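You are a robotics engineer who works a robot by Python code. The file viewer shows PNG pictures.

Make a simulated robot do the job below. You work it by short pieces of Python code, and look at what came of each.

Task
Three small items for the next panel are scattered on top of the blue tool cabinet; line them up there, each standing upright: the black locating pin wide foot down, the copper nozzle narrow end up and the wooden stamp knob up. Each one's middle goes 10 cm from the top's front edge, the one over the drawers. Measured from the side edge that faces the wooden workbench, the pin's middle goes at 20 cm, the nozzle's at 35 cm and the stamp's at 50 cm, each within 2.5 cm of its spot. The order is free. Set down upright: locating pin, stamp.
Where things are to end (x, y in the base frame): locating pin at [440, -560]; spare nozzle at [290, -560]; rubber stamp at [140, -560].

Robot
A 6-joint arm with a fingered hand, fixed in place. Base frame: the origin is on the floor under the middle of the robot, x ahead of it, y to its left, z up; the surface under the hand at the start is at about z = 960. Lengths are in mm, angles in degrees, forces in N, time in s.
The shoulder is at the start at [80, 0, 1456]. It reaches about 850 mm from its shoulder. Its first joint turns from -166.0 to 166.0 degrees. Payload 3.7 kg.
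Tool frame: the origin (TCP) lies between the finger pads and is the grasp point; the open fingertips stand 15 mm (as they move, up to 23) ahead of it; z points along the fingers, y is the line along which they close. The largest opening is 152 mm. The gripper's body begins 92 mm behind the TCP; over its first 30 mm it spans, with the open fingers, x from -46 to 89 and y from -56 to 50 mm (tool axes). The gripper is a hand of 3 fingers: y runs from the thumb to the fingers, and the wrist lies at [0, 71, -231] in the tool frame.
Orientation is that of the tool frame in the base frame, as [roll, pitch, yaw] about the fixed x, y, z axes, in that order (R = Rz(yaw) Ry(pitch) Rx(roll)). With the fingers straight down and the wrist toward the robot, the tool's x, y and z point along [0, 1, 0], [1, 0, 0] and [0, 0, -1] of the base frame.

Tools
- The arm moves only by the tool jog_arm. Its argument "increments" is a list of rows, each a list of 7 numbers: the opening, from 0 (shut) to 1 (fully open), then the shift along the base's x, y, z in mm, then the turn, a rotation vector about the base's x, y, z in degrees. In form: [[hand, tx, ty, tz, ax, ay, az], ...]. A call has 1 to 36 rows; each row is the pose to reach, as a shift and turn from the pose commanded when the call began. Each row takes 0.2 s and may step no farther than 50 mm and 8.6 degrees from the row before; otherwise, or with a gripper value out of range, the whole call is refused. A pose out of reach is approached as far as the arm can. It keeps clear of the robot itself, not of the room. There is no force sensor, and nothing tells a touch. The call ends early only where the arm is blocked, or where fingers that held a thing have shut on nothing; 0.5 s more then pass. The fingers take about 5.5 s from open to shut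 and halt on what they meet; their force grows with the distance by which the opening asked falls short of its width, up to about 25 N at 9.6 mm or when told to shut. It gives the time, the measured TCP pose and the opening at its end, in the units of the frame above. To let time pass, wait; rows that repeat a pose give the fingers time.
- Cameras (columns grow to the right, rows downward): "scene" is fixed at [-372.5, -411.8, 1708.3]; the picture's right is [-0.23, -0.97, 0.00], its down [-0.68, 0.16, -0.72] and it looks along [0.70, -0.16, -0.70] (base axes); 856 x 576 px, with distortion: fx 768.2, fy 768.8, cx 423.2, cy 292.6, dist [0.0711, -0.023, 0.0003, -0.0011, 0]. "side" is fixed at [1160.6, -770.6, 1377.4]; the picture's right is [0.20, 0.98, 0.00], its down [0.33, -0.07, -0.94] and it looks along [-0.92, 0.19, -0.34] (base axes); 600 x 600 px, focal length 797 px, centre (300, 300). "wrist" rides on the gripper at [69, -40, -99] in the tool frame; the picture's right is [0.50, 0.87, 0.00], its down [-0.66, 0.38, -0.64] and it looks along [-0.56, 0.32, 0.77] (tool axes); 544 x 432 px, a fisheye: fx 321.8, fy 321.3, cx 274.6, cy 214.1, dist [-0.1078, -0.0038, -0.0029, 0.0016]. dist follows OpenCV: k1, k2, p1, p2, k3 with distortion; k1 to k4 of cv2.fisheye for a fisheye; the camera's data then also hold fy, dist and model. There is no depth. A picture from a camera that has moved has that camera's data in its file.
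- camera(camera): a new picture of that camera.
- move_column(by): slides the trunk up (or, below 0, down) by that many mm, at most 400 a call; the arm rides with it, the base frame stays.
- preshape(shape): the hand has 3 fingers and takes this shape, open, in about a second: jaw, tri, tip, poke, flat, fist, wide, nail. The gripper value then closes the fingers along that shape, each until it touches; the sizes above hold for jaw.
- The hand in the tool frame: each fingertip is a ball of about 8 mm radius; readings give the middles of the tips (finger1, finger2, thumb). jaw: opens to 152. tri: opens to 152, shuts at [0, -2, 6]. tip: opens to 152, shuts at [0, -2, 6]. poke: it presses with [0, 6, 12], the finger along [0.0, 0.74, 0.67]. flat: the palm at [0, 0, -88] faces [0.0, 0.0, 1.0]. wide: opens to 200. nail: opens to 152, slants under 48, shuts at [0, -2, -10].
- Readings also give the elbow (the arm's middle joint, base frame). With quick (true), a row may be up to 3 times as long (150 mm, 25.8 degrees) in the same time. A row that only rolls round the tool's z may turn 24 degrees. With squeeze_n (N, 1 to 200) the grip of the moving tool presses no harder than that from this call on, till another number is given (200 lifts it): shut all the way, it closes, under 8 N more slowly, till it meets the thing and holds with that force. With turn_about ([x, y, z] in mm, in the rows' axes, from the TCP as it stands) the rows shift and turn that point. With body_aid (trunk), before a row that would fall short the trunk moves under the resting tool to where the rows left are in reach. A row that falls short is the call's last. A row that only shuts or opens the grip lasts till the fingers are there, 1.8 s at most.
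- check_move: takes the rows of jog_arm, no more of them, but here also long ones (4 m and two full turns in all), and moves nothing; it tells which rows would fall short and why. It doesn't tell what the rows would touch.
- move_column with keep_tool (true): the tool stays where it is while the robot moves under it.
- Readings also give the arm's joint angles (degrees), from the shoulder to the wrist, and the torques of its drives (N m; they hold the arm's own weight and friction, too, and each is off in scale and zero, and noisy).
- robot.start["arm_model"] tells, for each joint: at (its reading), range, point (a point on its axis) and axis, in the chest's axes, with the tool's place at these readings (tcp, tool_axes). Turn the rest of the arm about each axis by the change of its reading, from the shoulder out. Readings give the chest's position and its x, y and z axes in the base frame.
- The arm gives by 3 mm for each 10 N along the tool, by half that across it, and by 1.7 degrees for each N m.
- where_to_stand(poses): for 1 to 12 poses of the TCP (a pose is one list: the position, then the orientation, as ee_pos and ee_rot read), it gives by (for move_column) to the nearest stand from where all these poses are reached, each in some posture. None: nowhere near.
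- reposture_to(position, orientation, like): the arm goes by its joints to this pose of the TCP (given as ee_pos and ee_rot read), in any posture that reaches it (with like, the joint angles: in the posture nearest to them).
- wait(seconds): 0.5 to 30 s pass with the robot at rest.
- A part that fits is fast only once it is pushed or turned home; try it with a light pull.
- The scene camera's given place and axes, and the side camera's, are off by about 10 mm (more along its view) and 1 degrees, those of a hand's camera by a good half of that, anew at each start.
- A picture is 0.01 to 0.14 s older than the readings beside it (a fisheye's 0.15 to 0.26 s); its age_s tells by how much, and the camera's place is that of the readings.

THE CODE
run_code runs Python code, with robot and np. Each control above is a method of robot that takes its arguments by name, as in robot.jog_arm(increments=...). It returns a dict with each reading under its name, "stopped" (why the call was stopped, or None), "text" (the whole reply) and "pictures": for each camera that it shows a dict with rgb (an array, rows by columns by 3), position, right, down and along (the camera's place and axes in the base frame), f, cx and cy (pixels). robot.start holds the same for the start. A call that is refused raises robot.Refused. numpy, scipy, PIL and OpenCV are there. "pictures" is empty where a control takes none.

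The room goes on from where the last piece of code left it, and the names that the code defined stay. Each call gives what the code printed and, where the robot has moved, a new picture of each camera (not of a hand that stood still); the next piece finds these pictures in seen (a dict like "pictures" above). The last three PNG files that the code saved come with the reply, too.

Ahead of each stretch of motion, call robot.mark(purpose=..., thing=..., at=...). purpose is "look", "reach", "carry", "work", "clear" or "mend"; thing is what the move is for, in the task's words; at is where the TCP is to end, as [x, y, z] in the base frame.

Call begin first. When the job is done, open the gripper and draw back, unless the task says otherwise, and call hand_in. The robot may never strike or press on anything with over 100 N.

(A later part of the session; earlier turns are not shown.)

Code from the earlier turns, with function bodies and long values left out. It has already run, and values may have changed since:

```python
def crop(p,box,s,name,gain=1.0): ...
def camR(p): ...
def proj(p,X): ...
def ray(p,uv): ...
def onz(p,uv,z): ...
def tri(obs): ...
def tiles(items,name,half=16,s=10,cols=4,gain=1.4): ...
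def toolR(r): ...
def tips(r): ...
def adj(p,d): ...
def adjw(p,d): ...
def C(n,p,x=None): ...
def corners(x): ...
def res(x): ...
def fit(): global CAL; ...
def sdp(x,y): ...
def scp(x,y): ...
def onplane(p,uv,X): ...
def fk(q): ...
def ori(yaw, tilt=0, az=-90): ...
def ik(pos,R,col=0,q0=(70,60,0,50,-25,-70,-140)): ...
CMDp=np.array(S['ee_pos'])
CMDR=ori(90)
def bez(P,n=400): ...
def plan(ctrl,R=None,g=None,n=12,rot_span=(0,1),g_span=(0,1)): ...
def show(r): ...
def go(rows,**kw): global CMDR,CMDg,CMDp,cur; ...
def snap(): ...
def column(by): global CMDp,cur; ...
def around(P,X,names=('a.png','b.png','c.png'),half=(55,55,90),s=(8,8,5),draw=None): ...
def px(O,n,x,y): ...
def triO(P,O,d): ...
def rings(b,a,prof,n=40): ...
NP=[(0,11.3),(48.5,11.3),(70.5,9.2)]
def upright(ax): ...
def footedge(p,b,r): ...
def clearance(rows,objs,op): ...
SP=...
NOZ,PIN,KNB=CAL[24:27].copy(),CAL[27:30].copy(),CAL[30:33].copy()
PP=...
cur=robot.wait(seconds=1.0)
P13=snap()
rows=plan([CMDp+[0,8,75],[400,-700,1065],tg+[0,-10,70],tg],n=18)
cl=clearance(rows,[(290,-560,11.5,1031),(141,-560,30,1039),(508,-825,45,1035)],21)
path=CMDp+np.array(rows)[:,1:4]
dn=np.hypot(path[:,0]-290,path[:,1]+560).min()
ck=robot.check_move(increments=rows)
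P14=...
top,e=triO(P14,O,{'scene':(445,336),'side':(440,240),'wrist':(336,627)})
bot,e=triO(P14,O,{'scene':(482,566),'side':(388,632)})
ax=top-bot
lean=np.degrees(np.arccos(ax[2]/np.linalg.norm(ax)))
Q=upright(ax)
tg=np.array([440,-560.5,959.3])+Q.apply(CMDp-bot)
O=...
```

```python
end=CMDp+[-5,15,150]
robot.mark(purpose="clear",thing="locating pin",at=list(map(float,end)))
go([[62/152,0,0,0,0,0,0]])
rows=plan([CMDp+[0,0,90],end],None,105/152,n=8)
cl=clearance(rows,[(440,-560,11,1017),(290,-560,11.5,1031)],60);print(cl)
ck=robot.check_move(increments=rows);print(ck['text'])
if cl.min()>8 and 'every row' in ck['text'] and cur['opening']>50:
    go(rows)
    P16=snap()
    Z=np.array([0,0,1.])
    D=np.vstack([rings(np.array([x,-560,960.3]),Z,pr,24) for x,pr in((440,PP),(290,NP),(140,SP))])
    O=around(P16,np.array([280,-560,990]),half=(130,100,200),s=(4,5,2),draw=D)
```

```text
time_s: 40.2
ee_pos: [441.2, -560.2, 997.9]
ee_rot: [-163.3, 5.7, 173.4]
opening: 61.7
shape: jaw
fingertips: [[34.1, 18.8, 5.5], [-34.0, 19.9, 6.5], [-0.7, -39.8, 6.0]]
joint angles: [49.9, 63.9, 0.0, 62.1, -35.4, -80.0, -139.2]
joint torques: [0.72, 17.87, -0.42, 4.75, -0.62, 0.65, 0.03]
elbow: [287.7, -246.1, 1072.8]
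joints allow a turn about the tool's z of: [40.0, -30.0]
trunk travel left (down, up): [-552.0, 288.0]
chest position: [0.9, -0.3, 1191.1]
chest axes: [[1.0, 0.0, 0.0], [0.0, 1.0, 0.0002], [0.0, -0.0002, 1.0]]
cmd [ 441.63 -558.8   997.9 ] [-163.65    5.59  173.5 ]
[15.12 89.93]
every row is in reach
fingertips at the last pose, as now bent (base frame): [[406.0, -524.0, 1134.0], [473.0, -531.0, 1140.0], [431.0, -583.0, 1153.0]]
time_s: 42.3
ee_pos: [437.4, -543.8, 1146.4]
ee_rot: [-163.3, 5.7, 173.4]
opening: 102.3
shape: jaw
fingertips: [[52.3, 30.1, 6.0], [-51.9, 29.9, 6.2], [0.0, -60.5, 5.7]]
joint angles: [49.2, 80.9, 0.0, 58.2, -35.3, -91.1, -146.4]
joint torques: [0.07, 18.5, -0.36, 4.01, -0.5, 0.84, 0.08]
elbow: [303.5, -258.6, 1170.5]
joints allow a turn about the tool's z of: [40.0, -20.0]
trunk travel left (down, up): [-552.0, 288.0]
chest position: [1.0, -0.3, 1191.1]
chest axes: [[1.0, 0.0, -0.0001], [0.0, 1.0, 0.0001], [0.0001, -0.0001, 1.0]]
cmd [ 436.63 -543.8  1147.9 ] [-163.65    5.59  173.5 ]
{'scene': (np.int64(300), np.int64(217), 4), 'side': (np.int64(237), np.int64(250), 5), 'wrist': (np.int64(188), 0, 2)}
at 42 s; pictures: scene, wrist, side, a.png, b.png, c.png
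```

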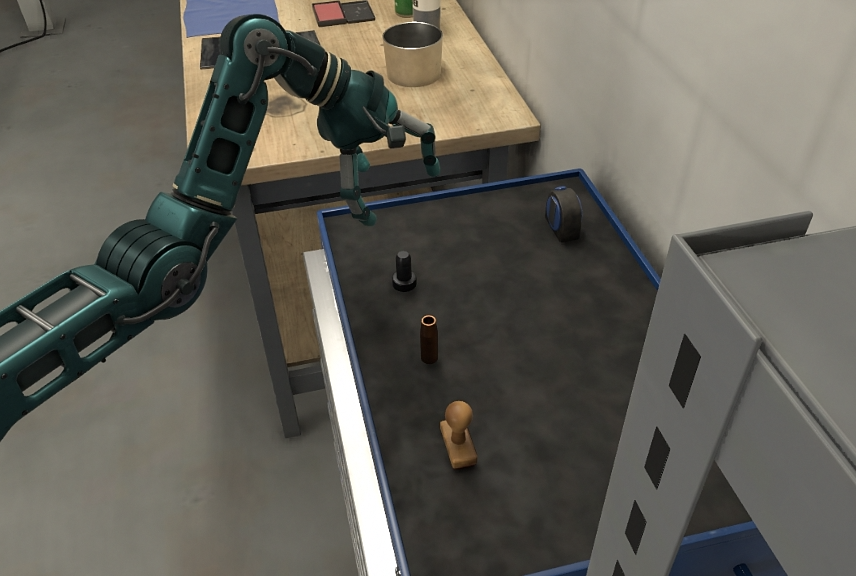

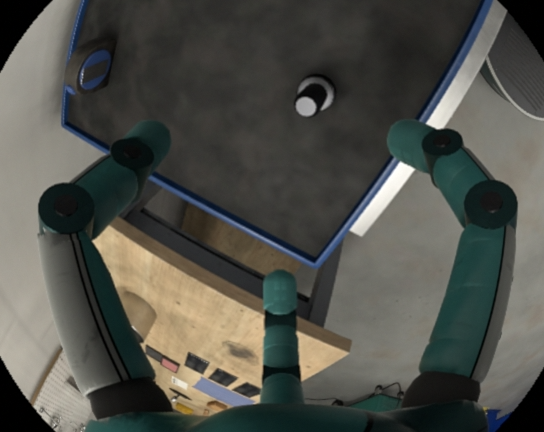

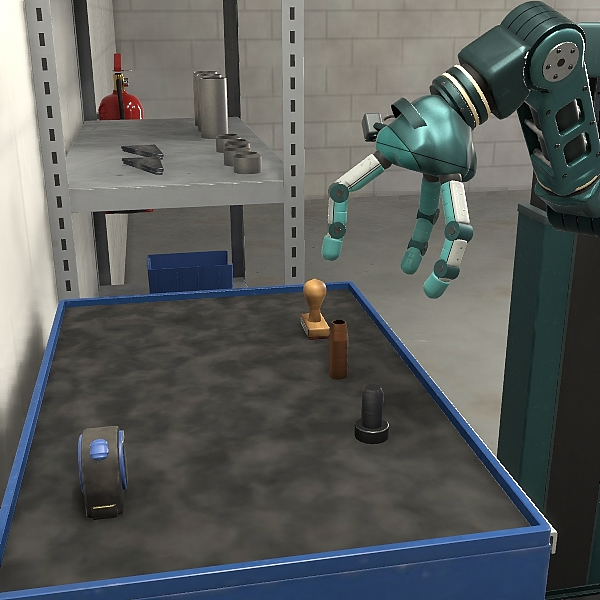

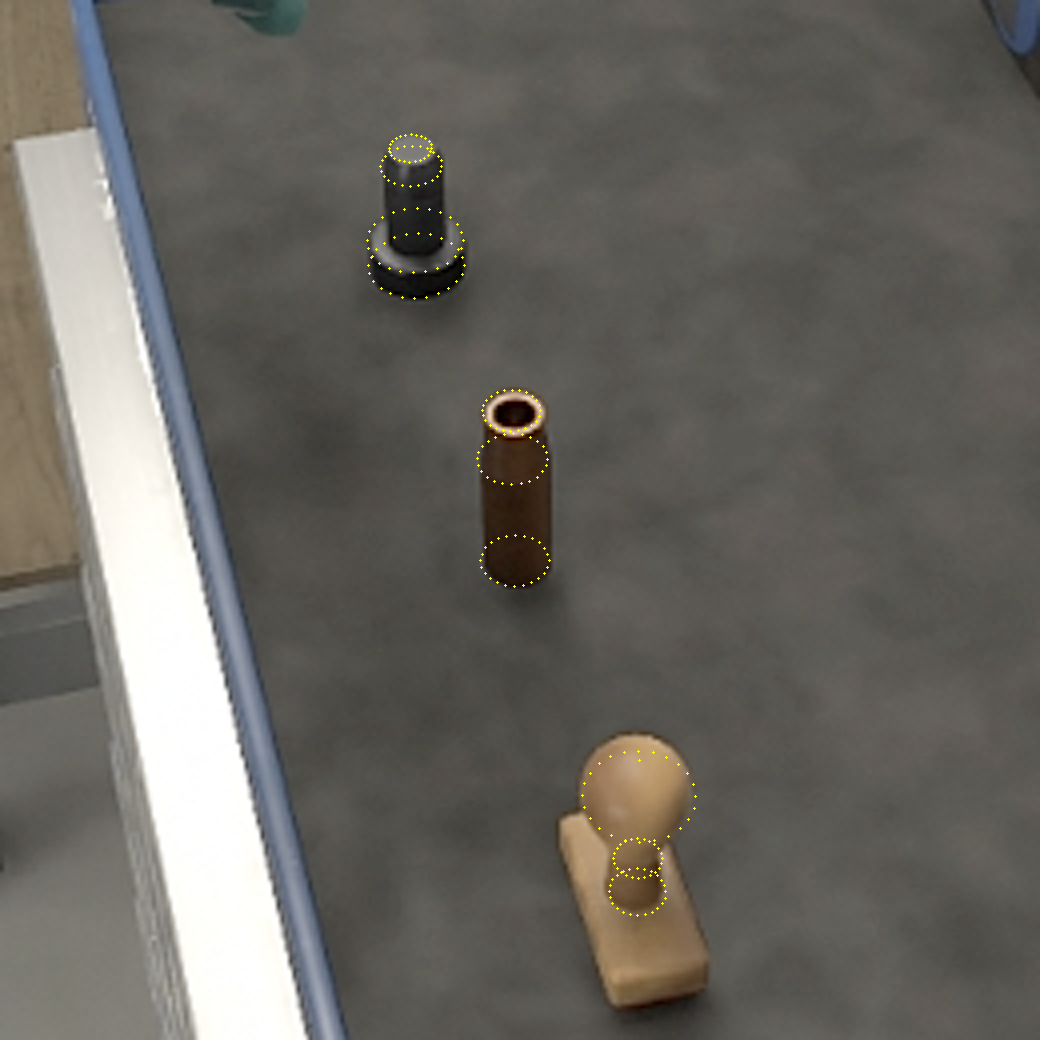

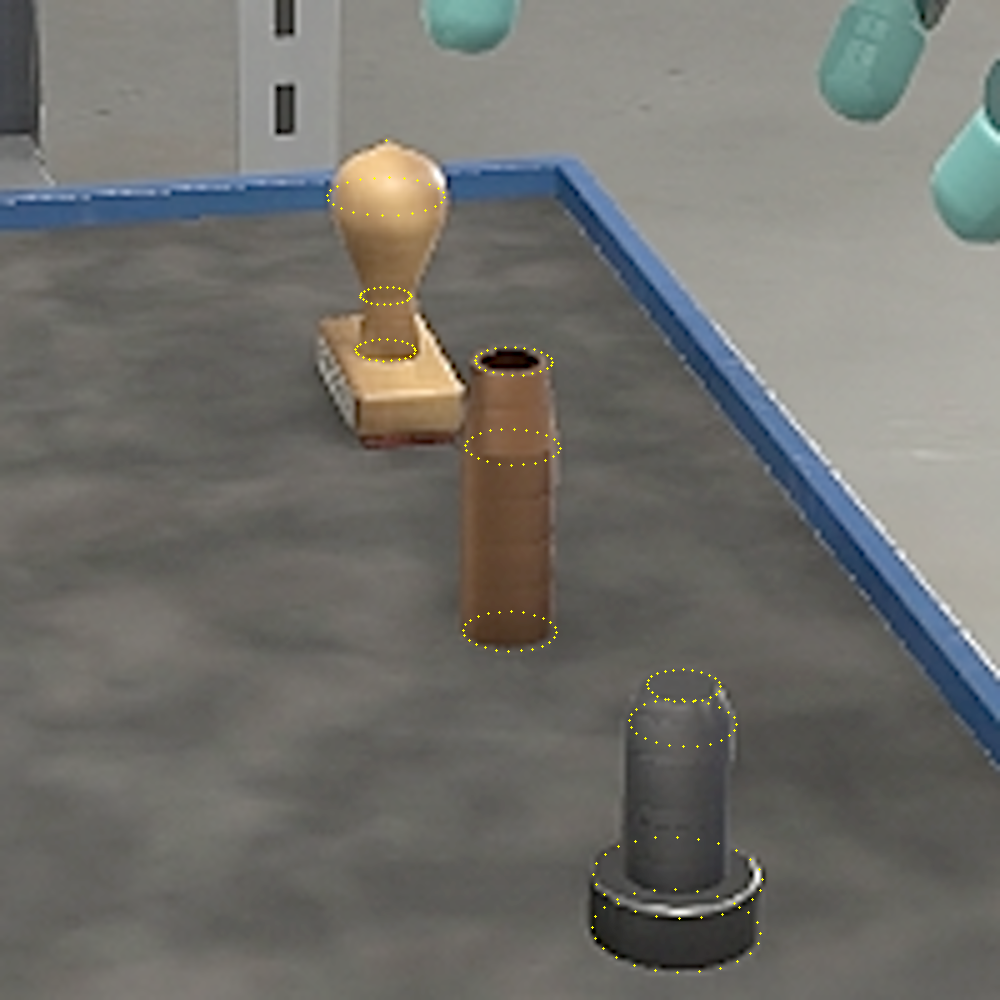

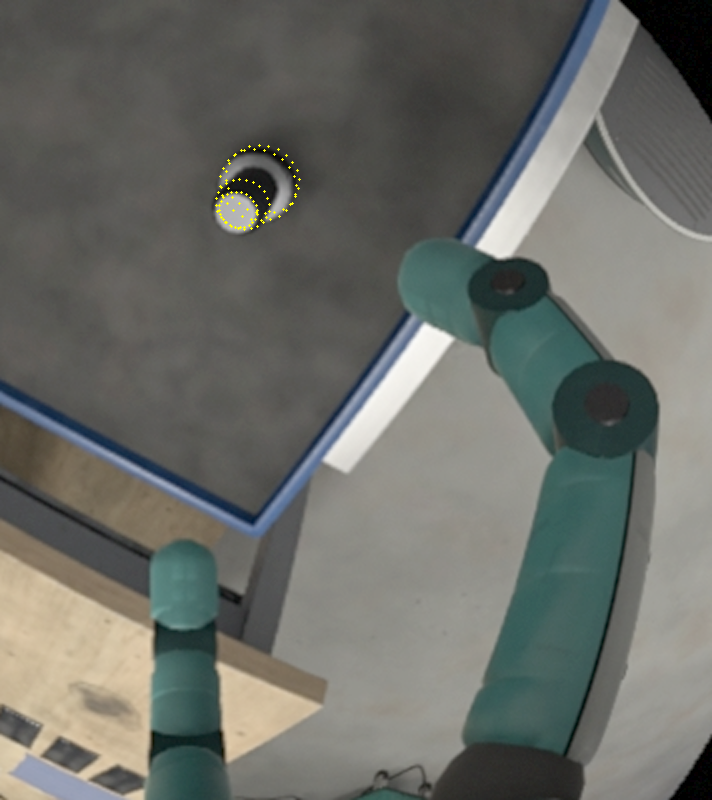

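Request:
hand_in()

```text
Handed in.
```

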